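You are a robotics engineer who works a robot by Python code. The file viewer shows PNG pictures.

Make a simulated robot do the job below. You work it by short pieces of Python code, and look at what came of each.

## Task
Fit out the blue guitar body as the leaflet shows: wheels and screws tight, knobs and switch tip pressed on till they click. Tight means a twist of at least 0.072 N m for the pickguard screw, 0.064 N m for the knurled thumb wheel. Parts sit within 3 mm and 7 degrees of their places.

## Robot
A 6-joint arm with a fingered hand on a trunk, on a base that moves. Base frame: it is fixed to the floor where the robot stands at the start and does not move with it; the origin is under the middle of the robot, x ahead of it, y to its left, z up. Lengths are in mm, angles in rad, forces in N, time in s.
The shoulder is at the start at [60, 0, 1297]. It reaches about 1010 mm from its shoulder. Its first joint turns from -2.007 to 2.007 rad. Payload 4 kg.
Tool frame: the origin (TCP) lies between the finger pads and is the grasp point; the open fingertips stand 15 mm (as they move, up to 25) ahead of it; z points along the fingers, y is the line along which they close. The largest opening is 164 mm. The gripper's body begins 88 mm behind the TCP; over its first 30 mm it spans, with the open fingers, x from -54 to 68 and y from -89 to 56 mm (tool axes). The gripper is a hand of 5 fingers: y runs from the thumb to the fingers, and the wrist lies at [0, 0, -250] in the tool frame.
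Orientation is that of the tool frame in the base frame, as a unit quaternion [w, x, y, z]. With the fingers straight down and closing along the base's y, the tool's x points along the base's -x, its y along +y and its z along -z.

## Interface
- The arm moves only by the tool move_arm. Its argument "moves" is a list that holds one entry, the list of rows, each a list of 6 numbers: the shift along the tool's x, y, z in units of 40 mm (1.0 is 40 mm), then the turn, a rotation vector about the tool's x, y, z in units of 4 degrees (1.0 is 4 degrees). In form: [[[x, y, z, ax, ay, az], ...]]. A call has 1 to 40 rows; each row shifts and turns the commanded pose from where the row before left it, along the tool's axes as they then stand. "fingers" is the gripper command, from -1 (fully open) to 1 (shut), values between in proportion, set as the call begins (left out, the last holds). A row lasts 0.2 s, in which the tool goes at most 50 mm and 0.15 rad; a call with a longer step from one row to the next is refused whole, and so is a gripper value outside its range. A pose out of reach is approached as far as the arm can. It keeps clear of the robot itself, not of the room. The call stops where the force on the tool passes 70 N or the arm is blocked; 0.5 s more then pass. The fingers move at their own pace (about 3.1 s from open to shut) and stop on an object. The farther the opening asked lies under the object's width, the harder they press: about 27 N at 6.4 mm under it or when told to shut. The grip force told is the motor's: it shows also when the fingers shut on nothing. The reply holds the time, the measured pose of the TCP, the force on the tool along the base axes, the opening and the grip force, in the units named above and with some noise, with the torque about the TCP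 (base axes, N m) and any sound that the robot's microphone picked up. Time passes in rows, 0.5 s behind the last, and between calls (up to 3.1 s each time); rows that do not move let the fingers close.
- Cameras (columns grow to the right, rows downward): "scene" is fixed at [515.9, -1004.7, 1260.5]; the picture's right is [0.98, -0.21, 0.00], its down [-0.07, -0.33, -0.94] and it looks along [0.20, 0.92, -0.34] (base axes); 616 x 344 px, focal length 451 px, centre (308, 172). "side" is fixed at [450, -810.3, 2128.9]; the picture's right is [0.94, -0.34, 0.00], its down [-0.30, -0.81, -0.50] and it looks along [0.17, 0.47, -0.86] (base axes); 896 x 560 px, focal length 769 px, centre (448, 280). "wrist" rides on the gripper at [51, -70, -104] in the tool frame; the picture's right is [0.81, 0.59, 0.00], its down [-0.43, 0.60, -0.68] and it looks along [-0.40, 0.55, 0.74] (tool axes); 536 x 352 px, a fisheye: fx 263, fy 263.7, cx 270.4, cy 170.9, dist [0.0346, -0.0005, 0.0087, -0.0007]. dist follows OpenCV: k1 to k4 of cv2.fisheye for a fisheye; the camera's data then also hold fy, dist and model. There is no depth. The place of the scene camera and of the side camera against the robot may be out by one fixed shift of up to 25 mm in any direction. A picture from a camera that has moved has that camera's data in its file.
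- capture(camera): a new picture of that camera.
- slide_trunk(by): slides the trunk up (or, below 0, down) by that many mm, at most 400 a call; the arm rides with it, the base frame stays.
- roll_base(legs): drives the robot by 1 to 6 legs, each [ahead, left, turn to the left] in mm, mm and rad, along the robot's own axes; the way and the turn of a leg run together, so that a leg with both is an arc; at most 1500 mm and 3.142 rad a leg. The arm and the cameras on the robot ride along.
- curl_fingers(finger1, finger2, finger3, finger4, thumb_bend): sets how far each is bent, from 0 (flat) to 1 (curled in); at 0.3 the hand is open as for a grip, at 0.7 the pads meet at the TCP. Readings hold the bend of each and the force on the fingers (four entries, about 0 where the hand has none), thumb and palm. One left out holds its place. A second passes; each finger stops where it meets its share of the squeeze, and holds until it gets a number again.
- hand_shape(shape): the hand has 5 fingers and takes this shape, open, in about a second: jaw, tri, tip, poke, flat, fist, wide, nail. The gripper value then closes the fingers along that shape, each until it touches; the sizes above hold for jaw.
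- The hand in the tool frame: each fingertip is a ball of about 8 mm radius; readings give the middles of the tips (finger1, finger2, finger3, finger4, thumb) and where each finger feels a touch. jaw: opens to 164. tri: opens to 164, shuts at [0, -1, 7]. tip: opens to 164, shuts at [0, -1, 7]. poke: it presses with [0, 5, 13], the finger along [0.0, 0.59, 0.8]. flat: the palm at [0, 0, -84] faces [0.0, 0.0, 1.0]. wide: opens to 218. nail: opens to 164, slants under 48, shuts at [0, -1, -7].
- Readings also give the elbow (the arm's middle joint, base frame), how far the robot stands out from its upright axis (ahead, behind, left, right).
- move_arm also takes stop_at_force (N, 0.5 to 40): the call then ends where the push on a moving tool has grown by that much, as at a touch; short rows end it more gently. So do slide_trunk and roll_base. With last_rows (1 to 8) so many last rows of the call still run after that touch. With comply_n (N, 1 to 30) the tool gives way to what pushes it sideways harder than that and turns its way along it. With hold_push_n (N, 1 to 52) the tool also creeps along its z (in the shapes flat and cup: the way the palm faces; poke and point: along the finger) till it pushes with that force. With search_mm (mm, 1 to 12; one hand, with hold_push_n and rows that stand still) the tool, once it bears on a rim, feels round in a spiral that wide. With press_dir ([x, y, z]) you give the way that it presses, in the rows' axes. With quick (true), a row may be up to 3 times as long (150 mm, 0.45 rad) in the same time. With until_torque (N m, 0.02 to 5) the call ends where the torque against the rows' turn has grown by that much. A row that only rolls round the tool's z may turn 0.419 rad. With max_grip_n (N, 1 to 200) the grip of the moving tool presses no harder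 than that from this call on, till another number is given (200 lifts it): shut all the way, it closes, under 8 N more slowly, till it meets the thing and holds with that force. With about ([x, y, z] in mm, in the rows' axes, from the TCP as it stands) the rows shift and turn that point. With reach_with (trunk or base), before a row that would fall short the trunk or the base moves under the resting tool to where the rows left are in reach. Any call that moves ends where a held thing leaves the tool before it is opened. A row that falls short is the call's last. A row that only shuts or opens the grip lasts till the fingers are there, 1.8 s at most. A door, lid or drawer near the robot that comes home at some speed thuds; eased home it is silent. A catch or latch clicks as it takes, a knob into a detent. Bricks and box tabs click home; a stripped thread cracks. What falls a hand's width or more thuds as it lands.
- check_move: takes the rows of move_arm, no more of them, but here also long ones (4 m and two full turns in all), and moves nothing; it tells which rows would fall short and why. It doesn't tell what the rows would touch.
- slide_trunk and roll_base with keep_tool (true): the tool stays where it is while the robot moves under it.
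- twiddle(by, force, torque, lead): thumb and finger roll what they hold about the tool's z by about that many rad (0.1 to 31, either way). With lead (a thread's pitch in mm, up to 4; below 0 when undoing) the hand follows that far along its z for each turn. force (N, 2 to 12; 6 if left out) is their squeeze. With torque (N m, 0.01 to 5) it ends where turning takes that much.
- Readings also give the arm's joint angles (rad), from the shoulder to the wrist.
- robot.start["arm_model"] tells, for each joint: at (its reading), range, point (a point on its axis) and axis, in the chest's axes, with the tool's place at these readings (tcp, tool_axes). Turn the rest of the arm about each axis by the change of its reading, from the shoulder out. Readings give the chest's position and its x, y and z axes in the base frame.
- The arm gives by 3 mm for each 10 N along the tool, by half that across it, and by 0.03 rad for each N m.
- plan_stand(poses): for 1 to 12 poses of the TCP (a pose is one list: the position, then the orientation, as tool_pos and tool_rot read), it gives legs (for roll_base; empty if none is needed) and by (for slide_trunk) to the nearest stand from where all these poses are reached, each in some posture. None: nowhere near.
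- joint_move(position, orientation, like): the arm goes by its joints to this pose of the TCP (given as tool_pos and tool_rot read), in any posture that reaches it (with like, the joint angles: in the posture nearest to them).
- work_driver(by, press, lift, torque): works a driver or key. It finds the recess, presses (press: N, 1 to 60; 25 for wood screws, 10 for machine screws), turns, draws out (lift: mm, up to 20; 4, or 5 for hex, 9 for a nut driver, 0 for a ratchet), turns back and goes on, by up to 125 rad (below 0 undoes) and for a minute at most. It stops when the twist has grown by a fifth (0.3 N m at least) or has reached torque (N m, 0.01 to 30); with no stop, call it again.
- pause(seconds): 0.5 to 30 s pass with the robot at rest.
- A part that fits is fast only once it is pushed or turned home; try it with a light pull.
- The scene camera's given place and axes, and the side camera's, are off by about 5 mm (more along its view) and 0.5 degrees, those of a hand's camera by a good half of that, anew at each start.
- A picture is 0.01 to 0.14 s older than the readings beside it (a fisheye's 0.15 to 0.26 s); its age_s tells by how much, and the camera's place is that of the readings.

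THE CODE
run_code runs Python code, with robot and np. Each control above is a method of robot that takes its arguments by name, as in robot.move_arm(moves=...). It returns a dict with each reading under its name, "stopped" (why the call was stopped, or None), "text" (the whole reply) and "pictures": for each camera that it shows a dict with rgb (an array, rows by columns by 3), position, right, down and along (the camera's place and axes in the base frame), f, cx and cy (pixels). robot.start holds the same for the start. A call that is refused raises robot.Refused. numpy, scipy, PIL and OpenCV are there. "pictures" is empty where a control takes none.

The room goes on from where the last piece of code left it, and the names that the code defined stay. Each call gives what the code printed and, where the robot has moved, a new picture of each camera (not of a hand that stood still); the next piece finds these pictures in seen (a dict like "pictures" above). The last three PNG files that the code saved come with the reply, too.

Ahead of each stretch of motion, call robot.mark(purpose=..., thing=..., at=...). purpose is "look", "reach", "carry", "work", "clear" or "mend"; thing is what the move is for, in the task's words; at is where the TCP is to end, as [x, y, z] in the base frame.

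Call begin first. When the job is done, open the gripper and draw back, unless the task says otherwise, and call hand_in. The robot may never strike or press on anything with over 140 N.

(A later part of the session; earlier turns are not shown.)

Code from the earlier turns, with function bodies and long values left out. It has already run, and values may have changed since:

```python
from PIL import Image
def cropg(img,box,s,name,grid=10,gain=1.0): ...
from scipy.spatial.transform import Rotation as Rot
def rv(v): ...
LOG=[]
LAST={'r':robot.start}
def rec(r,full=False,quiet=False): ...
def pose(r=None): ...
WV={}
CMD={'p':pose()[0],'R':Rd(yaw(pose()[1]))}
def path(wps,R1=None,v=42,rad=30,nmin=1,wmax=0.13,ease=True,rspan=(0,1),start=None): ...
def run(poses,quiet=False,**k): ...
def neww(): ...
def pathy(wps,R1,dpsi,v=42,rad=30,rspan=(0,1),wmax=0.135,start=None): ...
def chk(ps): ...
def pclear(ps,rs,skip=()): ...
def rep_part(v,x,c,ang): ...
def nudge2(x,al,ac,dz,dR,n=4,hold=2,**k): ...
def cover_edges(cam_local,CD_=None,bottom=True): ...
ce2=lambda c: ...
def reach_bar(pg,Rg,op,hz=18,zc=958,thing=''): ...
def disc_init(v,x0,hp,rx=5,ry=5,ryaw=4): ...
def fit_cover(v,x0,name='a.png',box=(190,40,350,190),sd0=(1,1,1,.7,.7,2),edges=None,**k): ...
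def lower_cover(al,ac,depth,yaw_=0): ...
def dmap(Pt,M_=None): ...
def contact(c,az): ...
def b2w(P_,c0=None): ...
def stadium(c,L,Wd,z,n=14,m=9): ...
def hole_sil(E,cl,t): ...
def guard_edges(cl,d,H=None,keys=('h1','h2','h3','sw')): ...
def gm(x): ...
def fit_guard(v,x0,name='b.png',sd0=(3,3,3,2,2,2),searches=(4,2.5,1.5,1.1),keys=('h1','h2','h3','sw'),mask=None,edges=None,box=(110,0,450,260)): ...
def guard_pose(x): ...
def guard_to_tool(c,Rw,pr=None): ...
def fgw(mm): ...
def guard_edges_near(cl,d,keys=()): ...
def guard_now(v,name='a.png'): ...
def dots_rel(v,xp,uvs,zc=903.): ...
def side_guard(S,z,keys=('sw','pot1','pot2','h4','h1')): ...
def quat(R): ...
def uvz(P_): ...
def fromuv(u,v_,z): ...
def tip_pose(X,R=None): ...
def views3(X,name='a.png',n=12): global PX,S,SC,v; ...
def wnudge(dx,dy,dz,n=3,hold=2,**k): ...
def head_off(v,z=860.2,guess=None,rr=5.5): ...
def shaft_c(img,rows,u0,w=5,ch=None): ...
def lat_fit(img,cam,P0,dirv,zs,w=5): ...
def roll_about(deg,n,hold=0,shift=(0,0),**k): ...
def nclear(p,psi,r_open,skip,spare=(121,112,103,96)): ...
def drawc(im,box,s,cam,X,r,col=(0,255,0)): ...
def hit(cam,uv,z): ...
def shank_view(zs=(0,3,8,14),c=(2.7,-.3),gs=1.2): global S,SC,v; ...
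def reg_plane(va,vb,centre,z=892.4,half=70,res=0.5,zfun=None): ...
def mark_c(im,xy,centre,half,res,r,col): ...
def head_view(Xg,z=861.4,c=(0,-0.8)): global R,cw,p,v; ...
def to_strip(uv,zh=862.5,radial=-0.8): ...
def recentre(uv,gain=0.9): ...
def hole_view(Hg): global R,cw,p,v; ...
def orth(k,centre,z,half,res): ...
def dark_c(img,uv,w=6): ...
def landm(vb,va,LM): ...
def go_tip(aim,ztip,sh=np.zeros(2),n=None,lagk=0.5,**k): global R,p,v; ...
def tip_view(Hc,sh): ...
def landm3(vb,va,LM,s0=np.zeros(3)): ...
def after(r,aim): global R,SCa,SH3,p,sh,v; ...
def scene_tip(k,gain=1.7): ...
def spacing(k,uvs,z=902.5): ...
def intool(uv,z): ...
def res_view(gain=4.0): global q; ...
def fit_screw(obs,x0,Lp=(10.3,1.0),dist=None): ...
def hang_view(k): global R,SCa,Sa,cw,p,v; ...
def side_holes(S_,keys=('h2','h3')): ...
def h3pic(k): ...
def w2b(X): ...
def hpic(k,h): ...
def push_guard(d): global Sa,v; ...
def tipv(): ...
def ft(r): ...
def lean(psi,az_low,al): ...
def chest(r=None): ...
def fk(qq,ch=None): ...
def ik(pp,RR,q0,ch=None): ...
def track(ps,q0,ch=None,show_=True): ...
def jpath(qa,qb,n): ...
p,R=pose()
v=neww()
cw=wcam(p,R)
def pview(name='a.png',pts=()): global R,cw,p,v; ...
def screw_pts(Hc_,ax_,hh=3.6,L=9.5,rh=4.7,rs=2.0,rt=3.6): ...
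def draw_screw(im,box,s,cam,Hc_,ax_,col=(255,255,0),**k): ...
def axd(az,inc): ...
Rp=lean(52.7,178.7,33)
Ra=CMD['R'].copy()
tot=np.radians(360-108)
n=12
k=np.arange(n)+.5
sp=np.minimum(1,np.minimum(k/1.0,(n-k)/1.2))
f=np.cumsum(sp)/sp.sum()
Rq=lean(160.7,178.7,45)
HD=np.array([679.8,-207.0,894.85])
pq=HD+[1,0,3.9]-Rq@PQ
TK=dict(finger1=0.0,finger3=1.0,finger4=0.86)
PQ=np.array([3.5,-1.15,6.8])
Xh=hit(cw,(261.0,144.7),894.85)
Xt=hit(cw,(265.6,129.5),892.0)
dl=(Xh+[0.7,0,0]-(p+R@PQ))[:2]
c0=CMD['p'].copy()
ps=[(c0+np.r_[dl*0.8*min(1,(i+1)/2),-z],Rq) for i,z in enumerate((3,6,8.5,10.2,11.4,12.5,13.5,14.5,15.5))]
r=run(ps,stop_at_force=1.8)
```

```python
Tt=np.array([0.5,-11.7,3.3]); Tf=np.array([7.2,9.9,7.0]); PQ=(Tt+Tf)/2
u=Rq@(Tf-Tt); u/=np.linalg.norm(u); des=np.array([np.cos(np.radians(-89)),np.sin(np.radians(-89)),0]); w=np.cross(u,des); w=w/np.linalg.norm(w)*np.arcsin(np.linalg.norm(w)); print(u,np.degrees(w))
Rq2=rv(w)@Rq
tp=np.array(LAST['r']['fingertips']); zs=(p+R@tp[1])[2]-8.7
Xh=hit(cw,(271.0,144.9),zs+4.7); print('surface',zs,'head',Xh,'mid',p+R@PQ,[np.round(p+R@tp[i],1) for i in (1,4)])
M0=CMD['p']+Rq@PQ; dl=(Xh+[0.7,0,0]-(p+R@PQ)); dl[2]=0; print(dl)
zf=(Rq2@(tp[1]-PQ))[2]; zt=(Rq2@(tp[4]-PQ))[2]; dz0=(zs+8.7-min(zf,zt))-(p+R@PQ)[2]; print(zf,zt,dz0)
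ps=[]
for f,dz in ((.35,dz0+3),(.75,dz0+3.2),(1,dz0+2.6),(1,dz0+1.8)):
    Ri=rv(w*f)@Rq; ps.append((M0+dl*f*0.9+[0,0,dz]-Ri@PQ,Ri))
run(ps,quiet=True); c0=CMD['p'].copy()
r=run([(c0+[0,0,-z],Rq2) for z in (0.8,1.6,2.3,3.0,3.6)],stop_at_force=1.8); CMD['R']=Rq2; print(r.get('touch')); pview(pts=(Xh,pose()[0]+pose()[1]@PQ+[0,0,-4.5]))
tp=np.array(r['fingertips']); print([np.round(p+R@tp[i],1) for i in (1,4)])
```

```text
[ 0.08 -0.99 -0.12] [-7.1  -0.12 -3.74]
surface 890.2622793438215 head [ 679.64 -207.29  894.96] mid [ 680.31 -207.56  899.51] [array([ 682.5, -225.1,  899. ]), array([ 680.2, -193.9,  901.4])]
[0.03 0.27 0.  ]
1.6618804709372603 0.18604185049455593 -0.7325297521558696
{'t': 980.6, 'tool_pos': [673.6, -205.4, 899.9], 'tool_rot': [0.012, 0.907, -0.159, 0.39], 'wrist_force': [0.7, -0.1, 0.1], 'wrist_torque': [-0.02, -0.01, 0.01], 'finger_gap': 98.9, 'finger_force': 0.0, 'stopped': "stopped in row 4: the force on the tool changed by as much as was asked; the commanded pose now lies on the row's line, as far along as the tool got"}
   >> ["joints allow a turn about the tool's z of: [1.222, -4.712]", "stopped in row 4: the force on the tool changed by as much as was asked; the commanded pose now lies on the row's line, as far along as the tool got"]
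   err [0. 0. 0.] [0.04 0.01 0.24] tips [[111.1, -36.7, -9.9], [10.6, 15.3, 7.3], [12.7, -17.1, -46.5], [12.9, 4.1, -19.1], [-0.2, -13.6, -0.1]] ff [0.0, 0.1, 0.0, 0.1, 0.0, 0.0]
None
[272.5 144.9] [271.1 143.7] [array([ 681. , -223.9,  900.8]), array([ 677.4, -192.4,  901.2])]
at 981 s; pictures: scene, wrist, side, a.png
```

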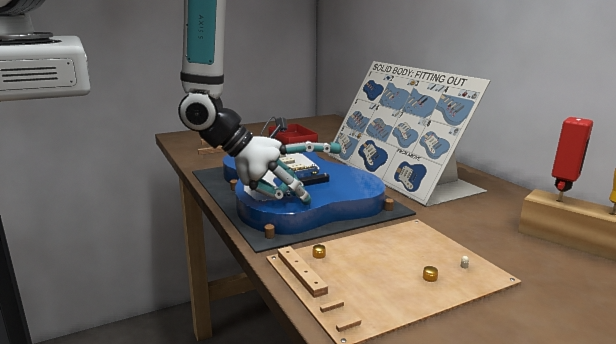

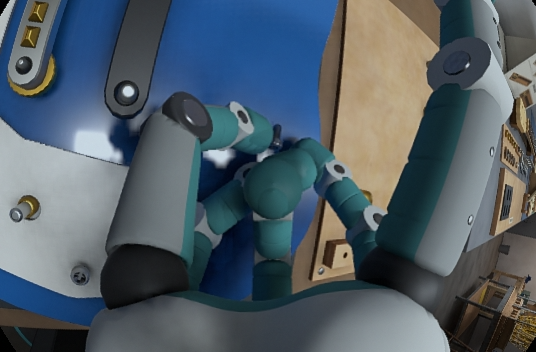

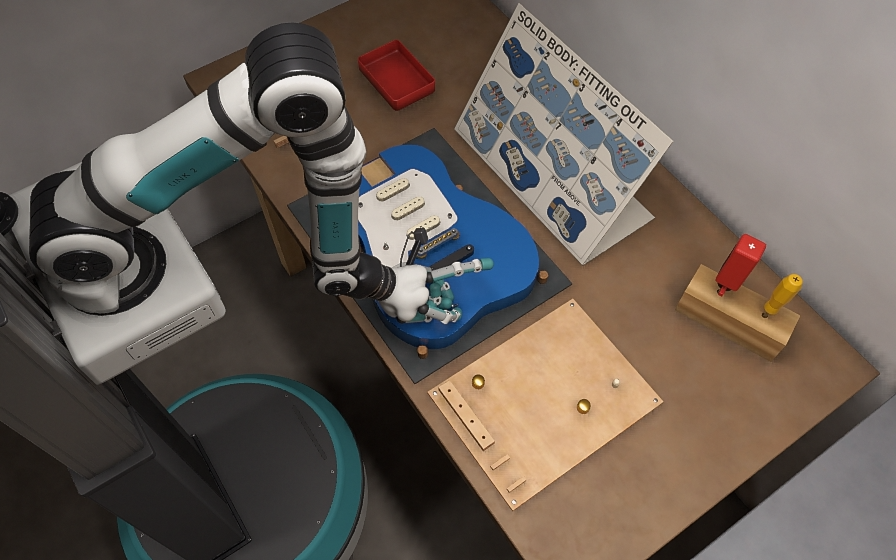

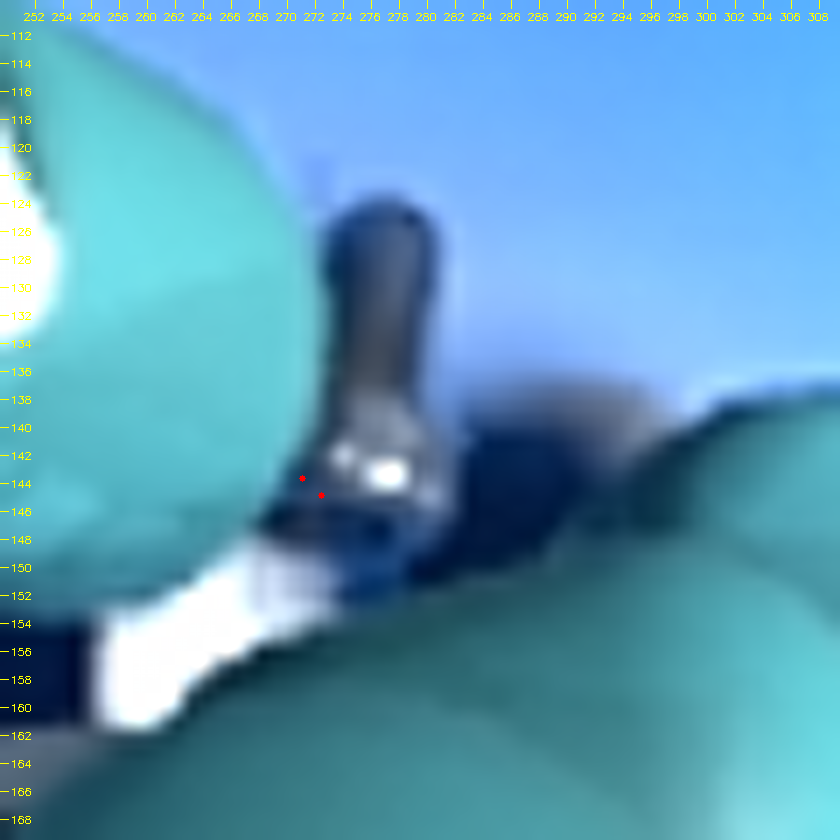

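```python
ft(LAST['r']); print(LOG[-2]['fingertips'][4],LOG[-2]['bend'],LOG[-2]['wrist_force'])
c0=CMD['p'].copy(); run([(c0+[0,0,1.5],Rq2),(c0+[0,0,3],Rq2)],quiet=True)
r=rec(robot.curl_fingers(finger2=0.645,thumb_bend=0.635,**TK),quiet=True); ft(r)
pview(pts=())
```

```text
980.6 [0.05, 0.65, 1.0, 0.85, 0.65] [(117.0, -9.9), (18.6, 7.3), (21.3, -46.5), (13.5, -19.1), (13.6, -0.1)] [[111.1, -36.7, -9.9], [10.6, 15.3, 7.3], [12.7, -17.1, -46.5], [12.9, 4.1, -19.1], [-0.2, -13.6, -0.1]] [0.0, 0.1, 0.0, 0.1, 0.0, 0.0]
[0.6, -14.2, 3.5] [0.05, 0.65, 1.0, 0.85, 0.65] [0.0, 0.1, 2.4]
982.8 [0.05, 0.64, 1.0, 0.85, 0.63] [(117.0, -9.9), (20.0, 6.8), (21.3, -46.5), (13.5, -19.1), (14.5, -1.3)] [[111.1, -36.7, -9.9], [11.9, 16.1, 6.8], [12.7, -17.1, -46.5], [12.9, 4.1, -19.1], [0.0, -14.5, -1.3]] [0.0, 0.1, 0.0, 0.1, 0.0, 0.0]
at 983 s; pictures: scene, wrist, side, a.png
```

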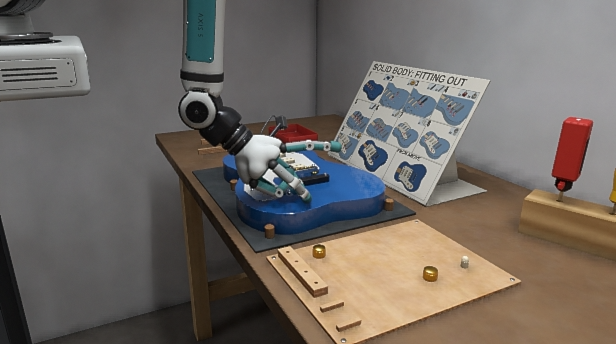

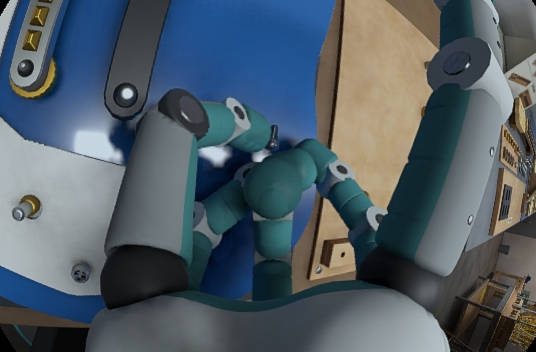

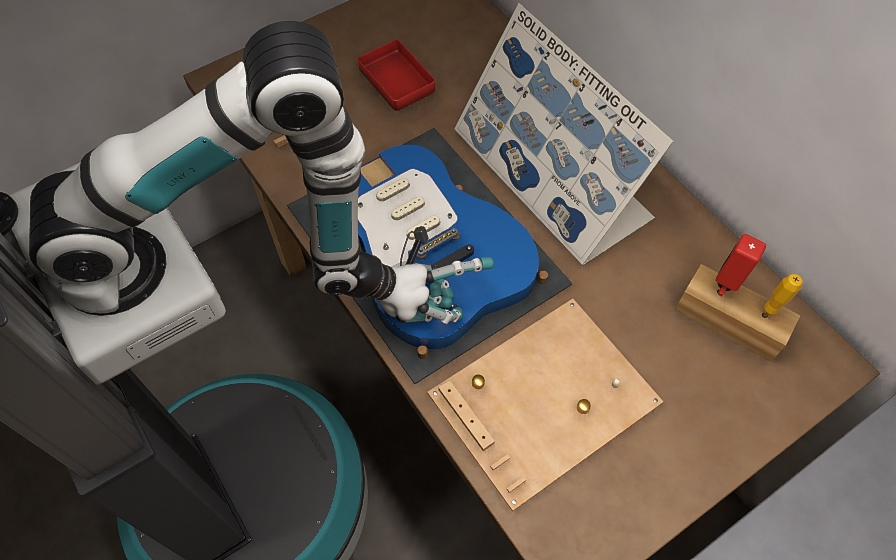

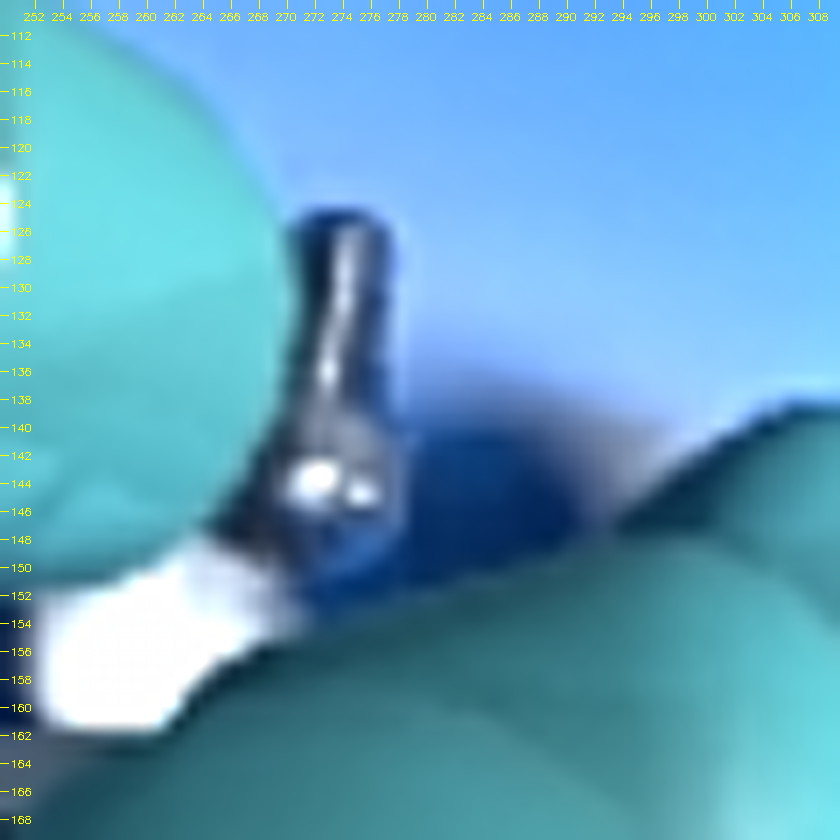

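```python
r=rec(robot.curl_fingers(thumb_bend=0.56),quiet=True); ft(r); print(r['text'][-400:])
```

```text
984.1 [0.05, 0.64, 1.0, 0.85, 0.56] [(117.0, -9.9), (20.0, 6.8), (21.3, -46.5), (13.5, -19.1), (29.3, 0.8)] [[111.1, -36.7, -9.9], [11.9, 16.1, 6.8], [12.7, -17.1, -46.5], [12.9, 4.1, -19.1], [0.3, -29.3, 0.8]] [0.0, 0.0, 0.1, 0.0, 0.0, 0.0]
46.5], [12.9, 4.1, -19.1], [0.3, -29.3, 0.8]]
joint angles: [0.346, 0.911, 0.0, 2.334, 0.094, -0.906, 1.726]
elbow: [498.6, -169.3, 1481.4]
trunk travel left (down, up): [-825.0, 165.0]
robot x, y, heading: [137.4, -154.0, 0.24]
stands out: [591.0, 351.0, 315.0, 308.0]
chest position: [141.7, -153.1, 1296.7]
chest axes: [[0.9702, 0.2422, -0.0014], [-0.2422, 0.9702, -0.0002], [0.0013, 0.0005, 1.0]]
at 984 s; pictures: scene, wrist, side
```

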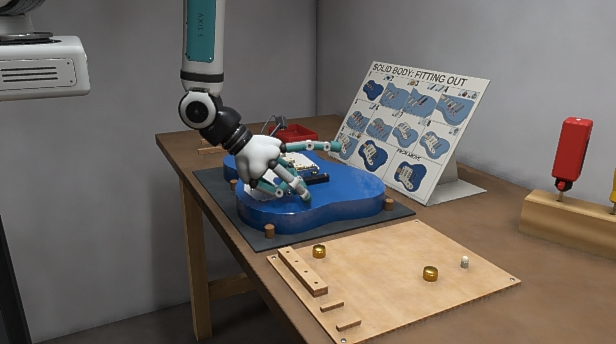

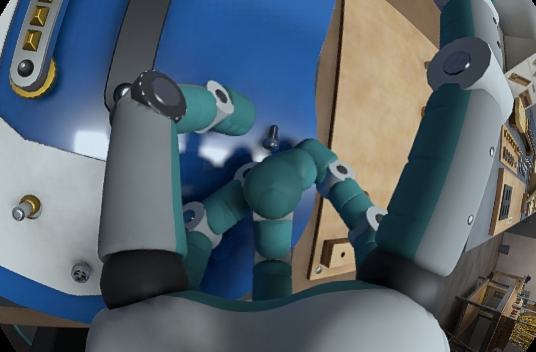

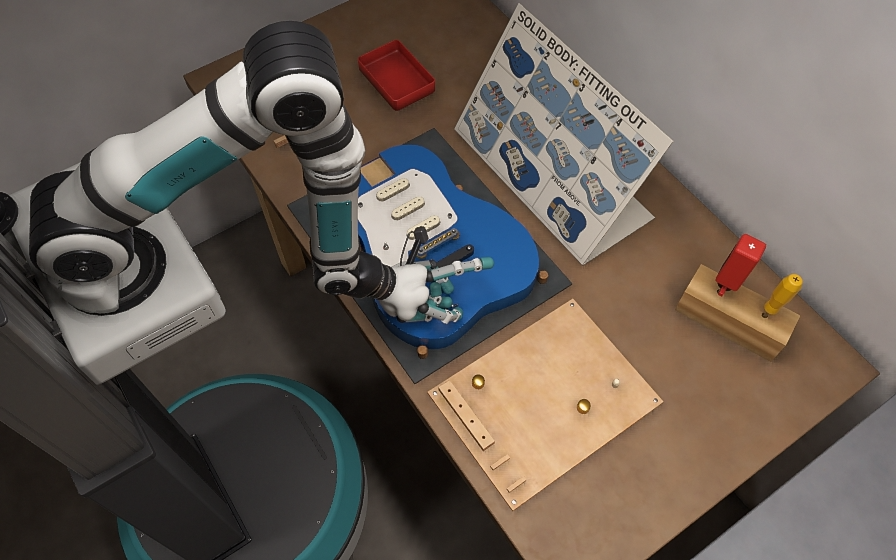

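```python
PR=np.array([-2.2,3.05,6.9]); RR=lean(125.7,180,45); HD=np.array([679.6,-207.2,894.85])
M0=CMD['p']+CMD['R']@PR
ps=path([HD+[0.7,0,28]-RR@PR],RR,v=12,wmax=0.12,rspan=(0.15,1)); print(len(ps)); r=run(ps)
r=rec(robot.curl_fingers(finger1=0.0,finger2=0.645,finger3=1.0,finger4=0.645,thumb_bend=0.0),quiet=True); ft(r)
c0=CMD['p'].copy(); ps=path([c0+[0,0,-14]],RR,v=3,nmin=6); r=run(ps+[ps[-1]]*2); ft(r)
pview(pts=(HD,HD+[10.4,0.3,-2.9]))
```

```text
9
{'t': 986.3, 'tool_pos': [680.3, -207.0, 930.6], 'tool_rot': [-0.171, 0.823, -0.421, 0.341], 'wrist_force': [0.0, -0.5, -0.4], 'wrist_torque': [-0.01, 0.03, 0.01], 'finger_gap': 97.0, 'finger_force': 0.0, 'stopped': None}
   >> ["joints allow a turn about the tool's z of: [0.349, -5.411]"]
   err [2.22 0.21 0.21] [-0.41  0.15 -0.05] tips [[111.1, -36.7, -9.9], [11.9, 16.1, 6.8], [12.7, -17.1, -46.5], [12.9, 4.1, -19.1], [-0.8, -32.1, 4.2]] ff [0.0, 0.1, 0.0, 0.0, 0.1, 0.0]
987.6 [0.05, 0.64, 1.0, 0.77, 0.44] [(117.0, -9.9), (20.0, 6.8), (21.3, -46.5), (0.5, -4.8), (62.8, 7.1)] [[111.1, -36.7, -9.9], [11.9, 16.1, 6.8], [12.7, -17.1, -46.5], [0.3, 0.4, -4.8], [0.1, -62.8, 7.1]] [0.0, 0.0, 0.0, 0.0, 0.0, 0.0]
{'t': 989.9, 'tool_pos': [678.3, -206.7, 916.2], 'tool_rot': [-0.172, 0.823, -0.42, 0.341], 'wrist_force': [-0.1, 0.1, 0.1], 'wrist_torque': [0.0, 0.04, 0.0], 'finger_gap': 116.4, 'finger_force': 0.2, 'stopped': None}
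   >> ['mean force: [-0.07, -0.04, -0.08]', "joints allow a turn about the tool's z of: [0.524, -5.411]"]
   err [ 0.22  0.51 -0.19] [-0.35  0.09  0.08] tips [[111.1, -36.7, -9.9], [11.9, 16.1, 6.8], [12.7, -17.1, -46.5], [-19.4, -6.2, 7.1], [0.3, -106.5, -4.5]] ff [0.1, 0.0, 0.0, 0.1, 0.0, 0.1]
989.9 [0.05, 0.64, 1.0, 0.64, 0.34] [(117.0, -9.9), (20.0, 6.8), (21.3, -46.5), (20.4, 7.1), (106.5, -4.5)] [[111.1, -36.7, -9.9], [11.9, 16.1, 6.8], [12.7, -17.1, -46.5], [-19.4, -6.2, 7.1], [0.3, -106.5, -4.5]] [0.1, 0.0, 0.0, 0.1, 0.0, 0.1]
[271.4 155.7] [270.8 139.6]
at 990 s; pictures: scene, wrist, side, a.png
```

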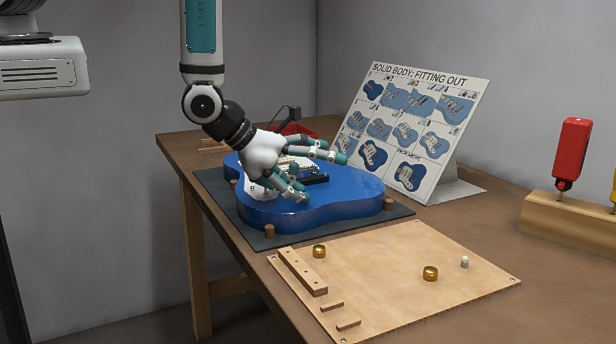

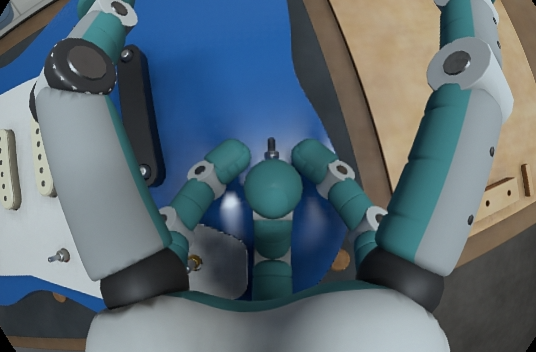

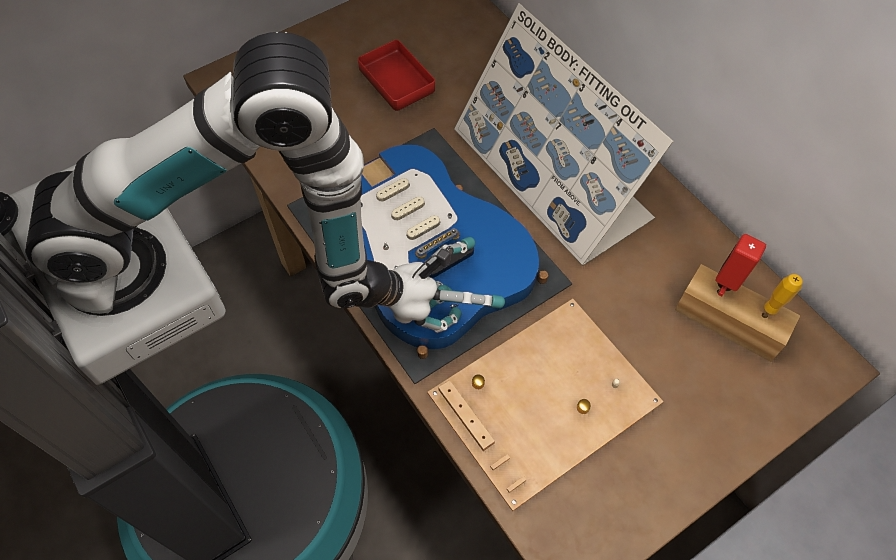

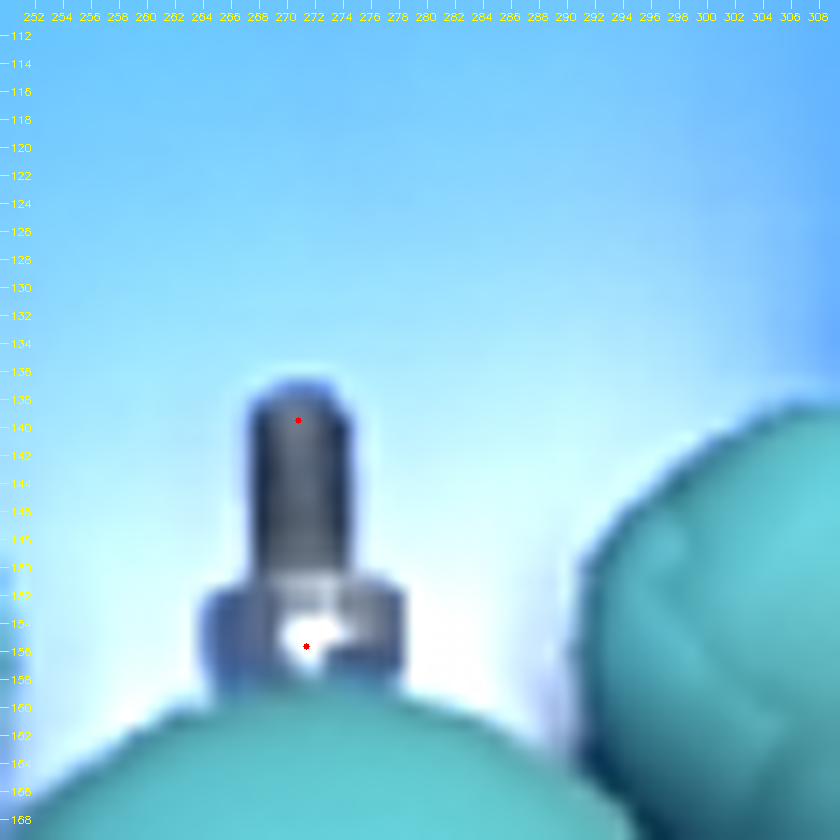

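```python
Xh=hit(cw,(271.1,155.6),894.85); dl=(Xh-(p+R@PR))[:2]; print(Xh,dl,[np.round(p+R@np.array(LAST['r']['fingertips'][i]),1) for i in (1,3)])
r=rec(robot.curl_fingers(finger2=0.662,finger4=0.662),quiet=True); ft(r)
c0=CMD['p'].copy()
ps=[(c0+np.r_[dl*0.8*min(1,(i+1)/2),-z],RR) for i,z in enumerate((3,6,8.5,10.2,11.4,12.4,13.3,14.2,15.0,15.8))]
r=run(ps,stop_at_force=1.8); CMD['R']=RR; print(r.get('touch')); pview(pts=(Xh,pose()[0]+pose()[1]@PR+[0,0,-3.9]))
print([np.round(p+R@np.array(r['fingertips'][i]),1) for i in (1,3)])
```

```text
[ 679.67 -207.01  894.85] [-0.84 -0.28] [array([ 678.8, -225.8,  907.2]), array([ 678.8, -187.4,  906.6])]
991.2 [0.05, 0.66, 1.0, 0.66, 0.31] [(117.0, -9.9), (16.7, 7.3), (21.3, -46.5), (16.6, 7.8), (117.2, -10.0)] [[111.1, -36.7, -9.9], [9.6, 13.7, 7.3], [12.7, -17.1, -46.5], [-15.9, -4.7, 7.8], [-0.6, -117.2, -10.0]] [0.1, 0.0, 0.0, 0.0, 0.0, 0.1]
{'t': 992.6, 'tool_pos': [679.7, -207.0, 907.1], 'tool_rot': [-0.172, 0.823, -0.42, 0.341], 'wrist_force': [0.4, 0.7, 0.6], 'wrist_torque': [-0.02, -0.03, -0.04], 'finger_gap': 127.8, 'finger_force': 0.1, 'stopped': "stopped in row 5: the force on the tool changed by as much as was asked; the commanded pose now lies on the row's line, as far along as the tool got"}
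   >> ['touch: [-, [4.1, 15.5, 16.5], -, -, -]', "joints allow a turn about the tool's z of: [0.524, -5.411]", "stopped in row 5: the force on the tool changed by as much as was asked; the commanded pose now lies on the row's line, as far along as the tool got"]
   err [0. 0. 0.] [-0.35  0.09  0.08] tips [[111.1, -36.7, -9.9], [9.3, 13.2, 5.7], [12.7, -17.1, -46.5], [-15.2, -5.3, 6.3], [0.0, -125.7, -19.2]] ff [0.0, 0.2, 0.0, 0.4, 0.0, 0.1]
[None, [4.1, 15.5, 16.5], None, None, None]
[270.6 156.5] [270.7 152.4] [array([ 680. , -222.3,  899.4]), array([ 680.9, -191.6,  899.3])]
at 993 s; pictures: scene, wrist, side, a.png
```

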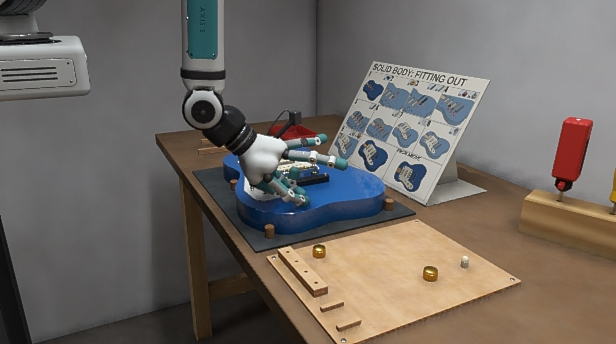

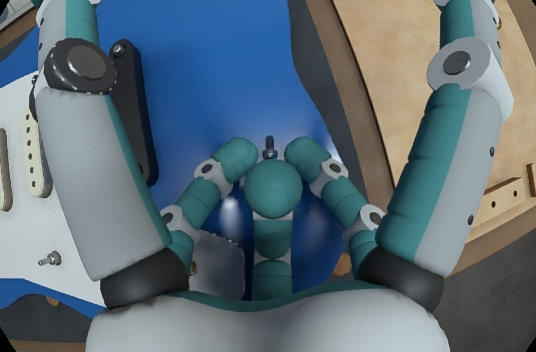

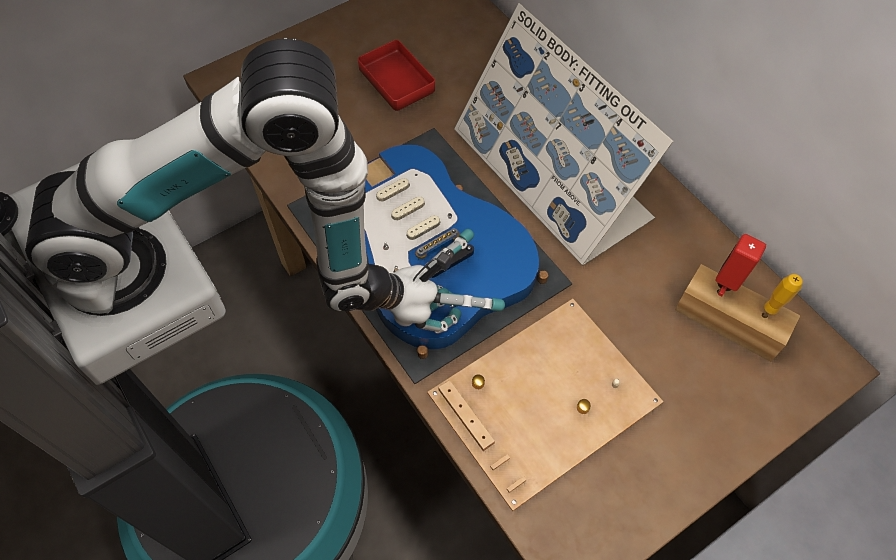

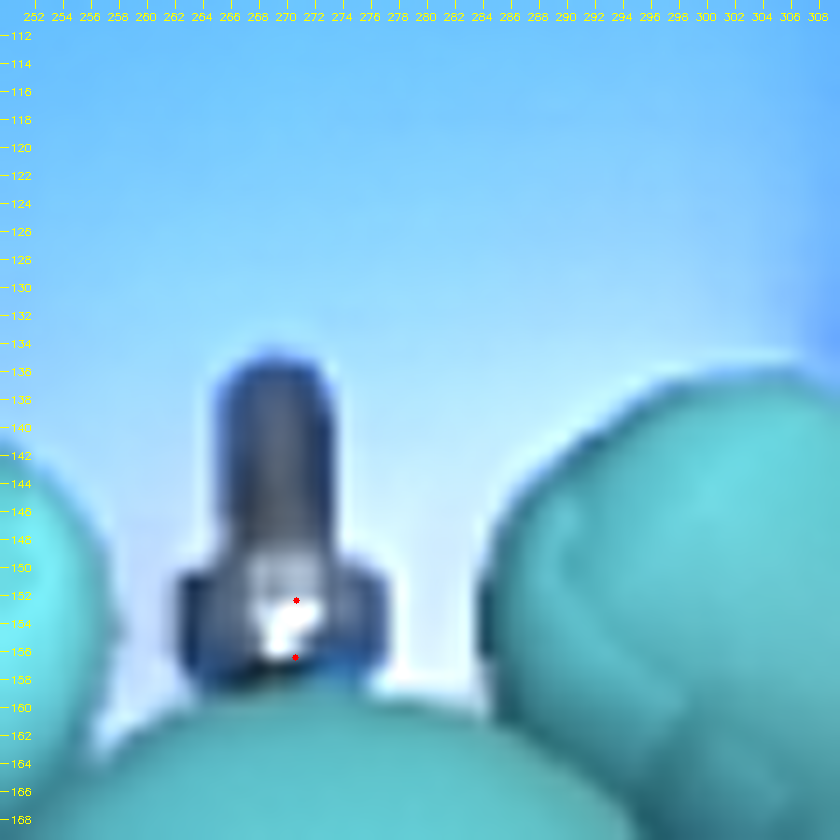

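```python
c0=CMD['p'].copy()
r=run([(c0+[-1.1,0.4,0.0],RR)]*2,max_grip_n=12,quiet=True); print(r['wrist_force'],r['finger forces']); pview('b.png')
```

```text
[0.3, -0.2, -0.3] [0.1, 0.1, 0.0, 0.0, 0.0, 0.1]
at 994 s; pictures: scene, wrist, side, b.png
```

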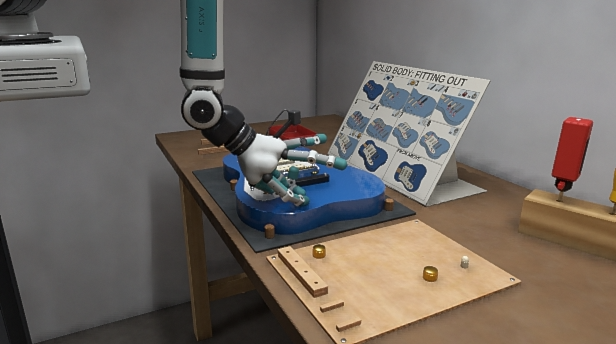

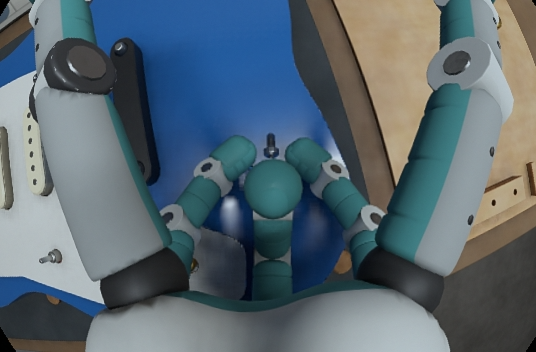

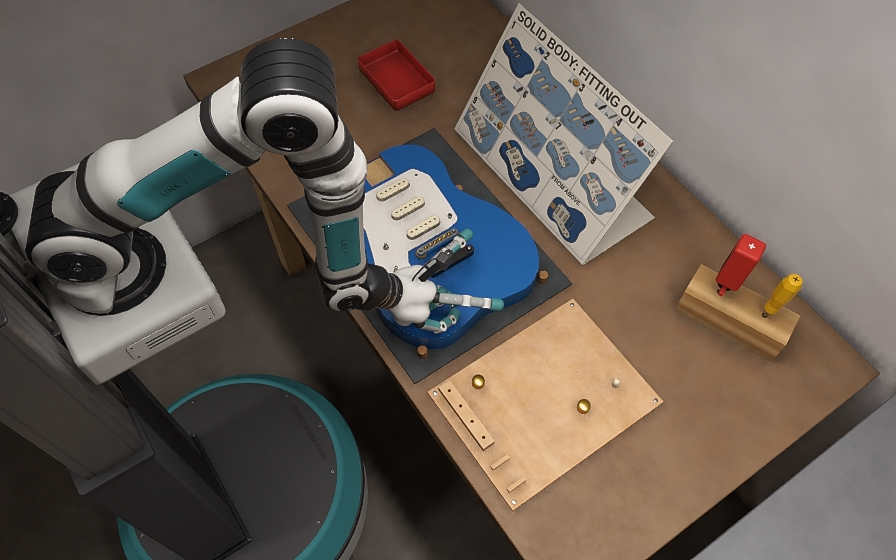

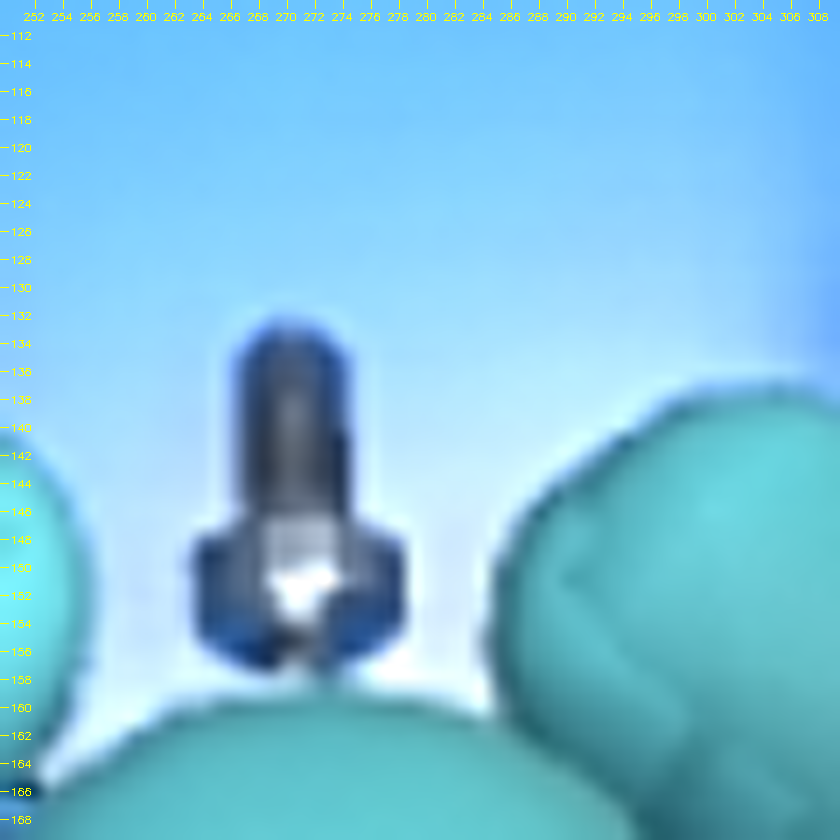

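```python
r=rec(robot.curl_fingers(finger2=0.72,finger4=0.72),quiet=True); ft(r); print(r.get('touch'),r['mean force'])
pview()
```

```text
994.8 [0.05, 0.73, 1.0, 0.71, 0.07] [(117.0, -9.9), (4.2, 2.5), (21.3, -46.5), (7.0, 4.5), (125.6, -17.8)] [[111.1, -36.7, -9.9], [3.1, 2.9, 2.5], [12.7, -17.1, -46.5], [-6.2, -3.3, 4.5], [0.3, -125.6, -17.8]] [0.0, 0.0, 0.0, 0.1, 0.0, 0.1]
None [0.39, 0.01, 0.56]
at 996 s; pictures: scene, wrist, side, a.png
```

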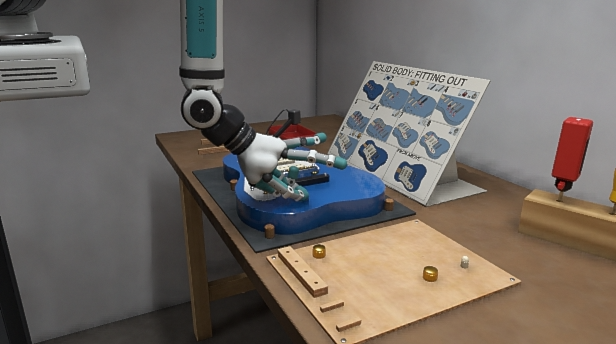

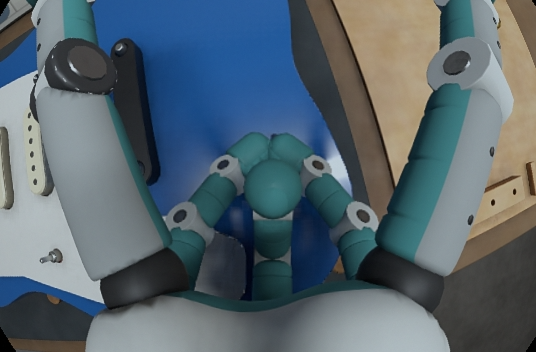

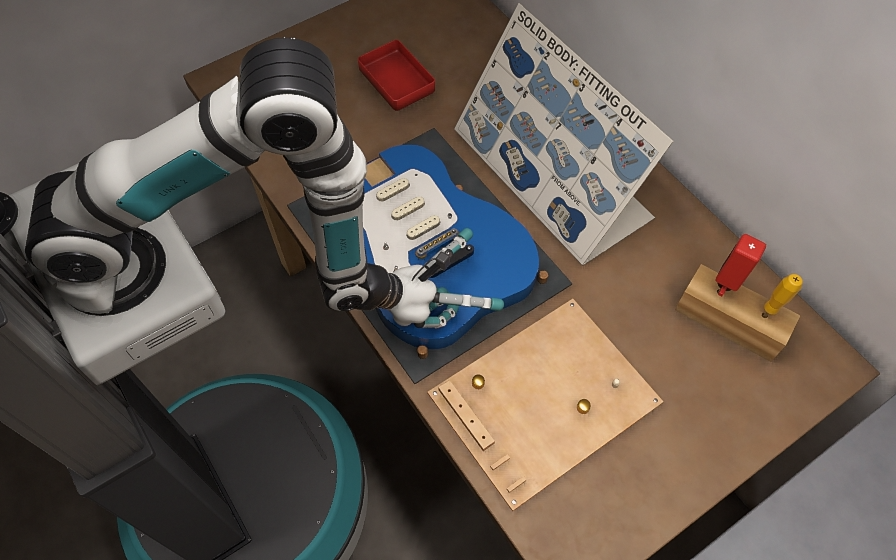

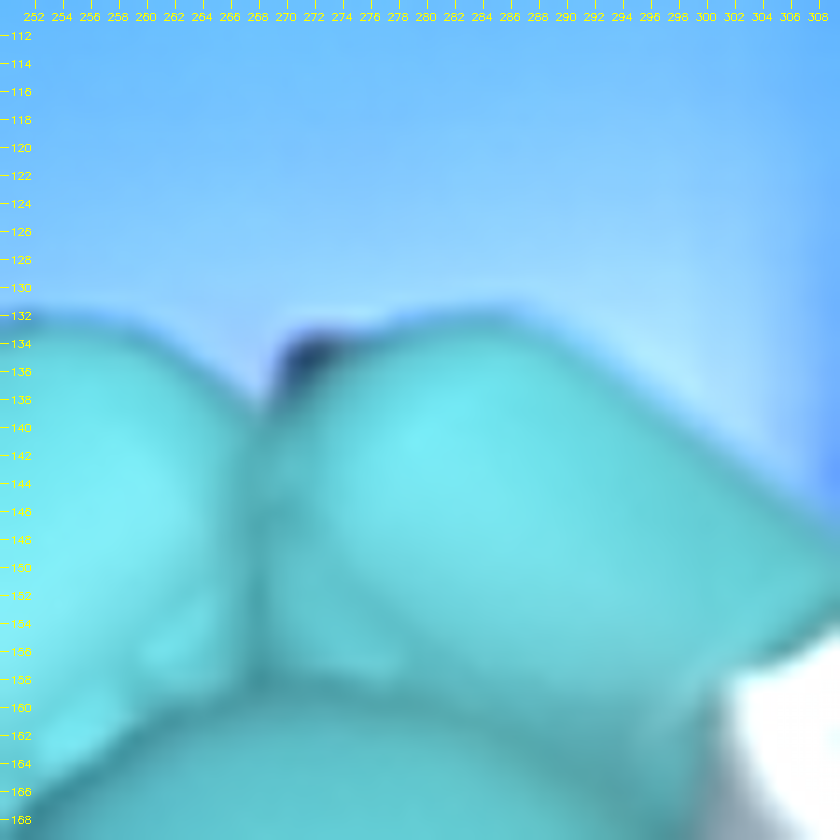

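```python
r=rec(robot.curl_fingers(finger2=0.668,finger4=0.668),quiet=True); ft(r); print(r.get('touch'),r['mean force'])
pview()
```

```text
997.6 [0.05, 0.66, 1.0, 0.66, 0.06] [(117.0, -9.9), (15.3, 7.2), (21.3, -46.5), (15.9, 7.5), (125.6, -17.8)] [[111.1, -36.7, -9.9], [8.0, 13.0, 7.2], [12.7, -17.1, -46.5], [-15.2, -4.6, 7.5], [0.3, -125.6, -17.8]] [0.0, 1.0, 0.0, 0.0, 0.0, 0.0]
[None, [3.5, 14.0, 15.0], None, None, None] [-0.13, -0.11, 2.39]
at 998 s; pictures: scene, wrist, side, a.png
```

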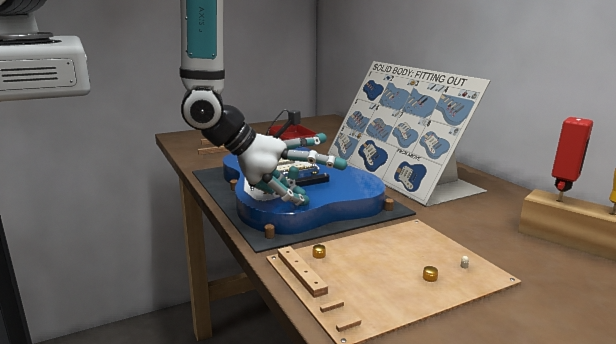

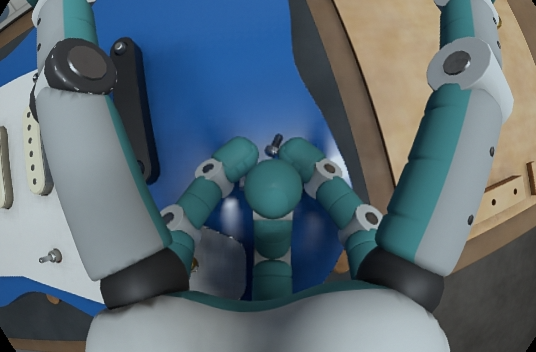

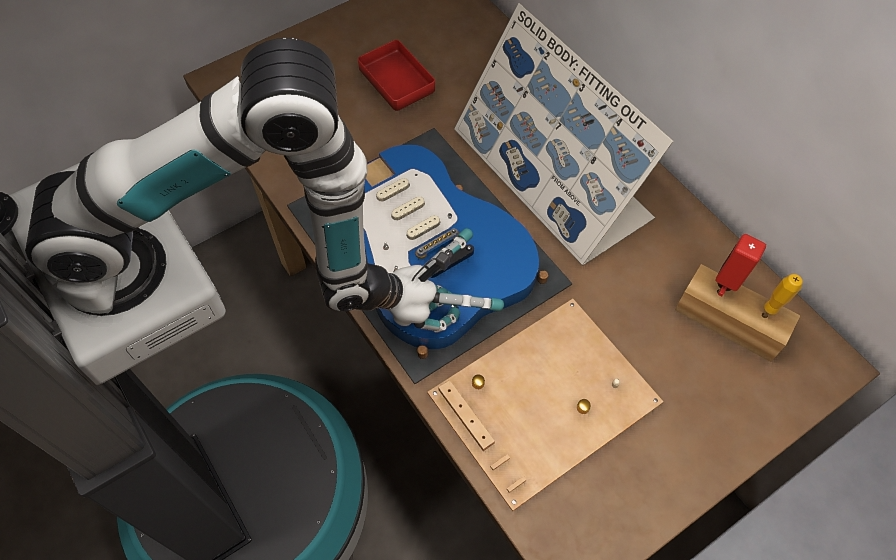

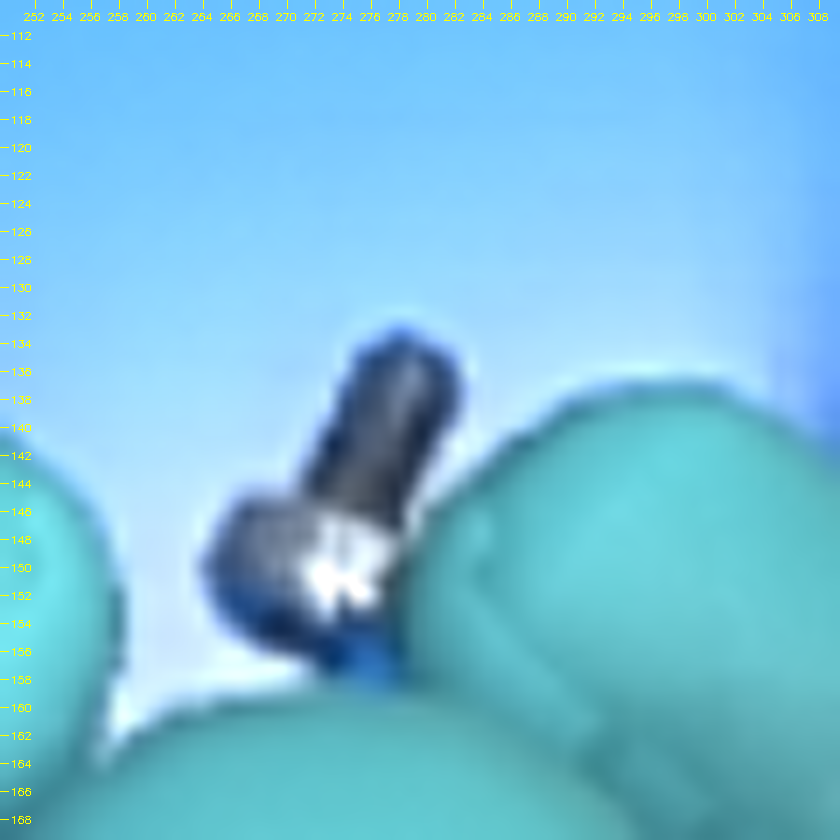

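```python
Xh=hit(cw,(272.4,151.6),894.85); Xt=hit(cw,(278.7,136.3),892.0); azs=np.degrees(np.arctan2(*(Xt-Xh)[1::-1])); print(Xh,Xt,azs)
box=(256,126,292,162); im2=cropg(WV[v]['f32'],box,22,None,grid=2,gain=1.9); draw_screw(im2,box,22,cw,Xh,axd(azs,16),L=8.6,hh=4.6,rh=4.5,rt=4.3); Image.fromarray(im2).save('a.png')
qn=np.array(LAST['r']['joint angles']); print(qn)
for al in (45,40,35):
    R_=lean(azs+126,azs+180,al); print(al,np.round(ik(Xh+[0,0,4]-R_@PR,R_,qn)[0],2))
```

```text
[ 679.7  -207.89  894.85] [ 689.21 -211.74  892.  ] -22.030419264113842
[ 0.46  0.88  0.    2.33 -0.2  -0.85  2.49]
45 [ 0.25  0.89  0.    2.31  0.36 -0.84  2.54]
40 [ 0.27  0.84  0.    2.29  0.36 -0.69  2.51]
35 [ 0.29  0.81  0.    2.27  0.38 -0.55  2.47]
at 998 s; pictures: a.png
```

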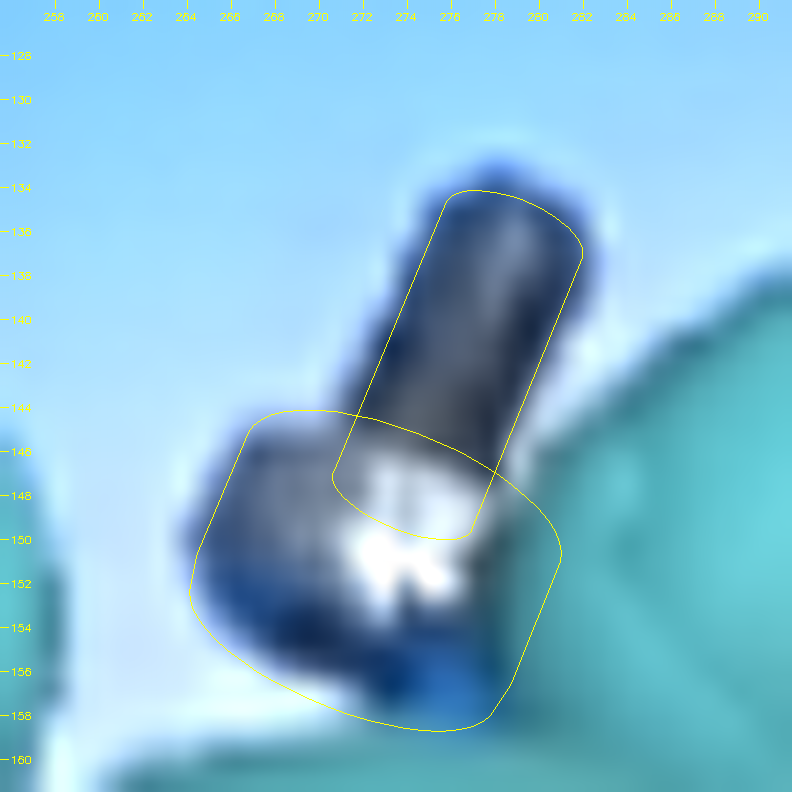

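```python
r=rec(robot.curl_fingers(finger2=0.655,finger4=0.655),quiet=True); ft(r)
M0=CMD['p']+RR@PR; dl=(Xh-(p+R@PR)); dl[2]=0; azs=-23.
fw=np.array([np.cos(np.radians(azs)),np.sin(np.radians(azs)),0]); dl=dl-0.5*fw; print(dl)
RR0=RR.copy(); RR=lean(azs+126,azs+180,45); w=Rot.from_matrix(RR@RR0.T).as_rotvec(); print(np.degrees(w))
ps=[]
for f,dz in ((.05,2),(.2,3),(.42,3),(.65,3),(.85,3),(.97,2.8),(1,2.2),(1,2.0),(1,2.0)):
    Ri=rv(w*f)@RR0; ps.append((M0+dl*f+[0,0,dz]-Ri@PR,Ri))
r=run(ps); ft(r); pview(pts=(Xh,pose()[0]+pose()[1]@PR+[0,0,-3.9]))
print([np.round(p+R@np.array(r['fingertips'][i]),1) for i in (1,3)])
```

```text
998.9 [0.05, 0.66, 1.0, 0.65, 0.07] [(117.0, -9.9), (16.9, 6.6), (21.3, -46.5), (17.9, 6.0), (126.0, -20.0)] [[111.1, -36.7, -9.9], [7.7, 15.0, 6.6], [12.7, -17.1, -46.5], [-16.9, -6.0, 6.0], [0.1, -126.0, -20.0]] [0.1, 1.5, 0.1, 0.0, 0.0, 0.0]
[ 0.33 -0.85  0.  ]
[ -0.21   0.04 -22.79]
{'t': 1000.8, 'tool_pos': [676.9, -207.4, 910.2], 'tool_rot': [-0.1, 0.723, -0.575, 0.369], 'wrist_force': [-0.2, 0.0, 0.3], 'wrist_torque': [0.01, -0.04, 0.03], 'finger_gap': 127.4, 'finger_force': 0.0, 'stopped': None}
   >> ["joints allow a turn about the tool's z of: [0.349, -5.411]"]
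   err [-2.21 -0.84  1.1 ] [-0.21  0.13 -0.09] tips [[111.1, -36.7, -9.9], [9.9, 14.8, 7.0], [12.7, -17.1, -46.5], [-16.9, -6.0, 6.0], [0.1, -126.0, -20.0]] ff [0.0, 0.0, 0.0, 0.0, 0.0, 0.1]
1000.8 [0.05, 0.65, 1.0, 0.65, 0.07] [(117.0, -9.9), (17.8, 7.0), (21.3, -46.5), (17.9, 6.0), (126.0, -20.0)] [[111.1, -36.7, -9.9], [9.9, 14.8, 7.0], [12.7, -17.1, -46.5], [-16.9, -6.0, 6.0], [0.1, -126.0, -20.0]] [0.0, 0.0, 0.0, 0.0, 0.0, 0.1]
[269.4 152.2] [270.6 152.4] [array([ 670.9, -223. ,  901. ]), array([ 684.2, -191.9,  902.3])]
at 1001 s; pictures: scene, wrist, side, a.png
```

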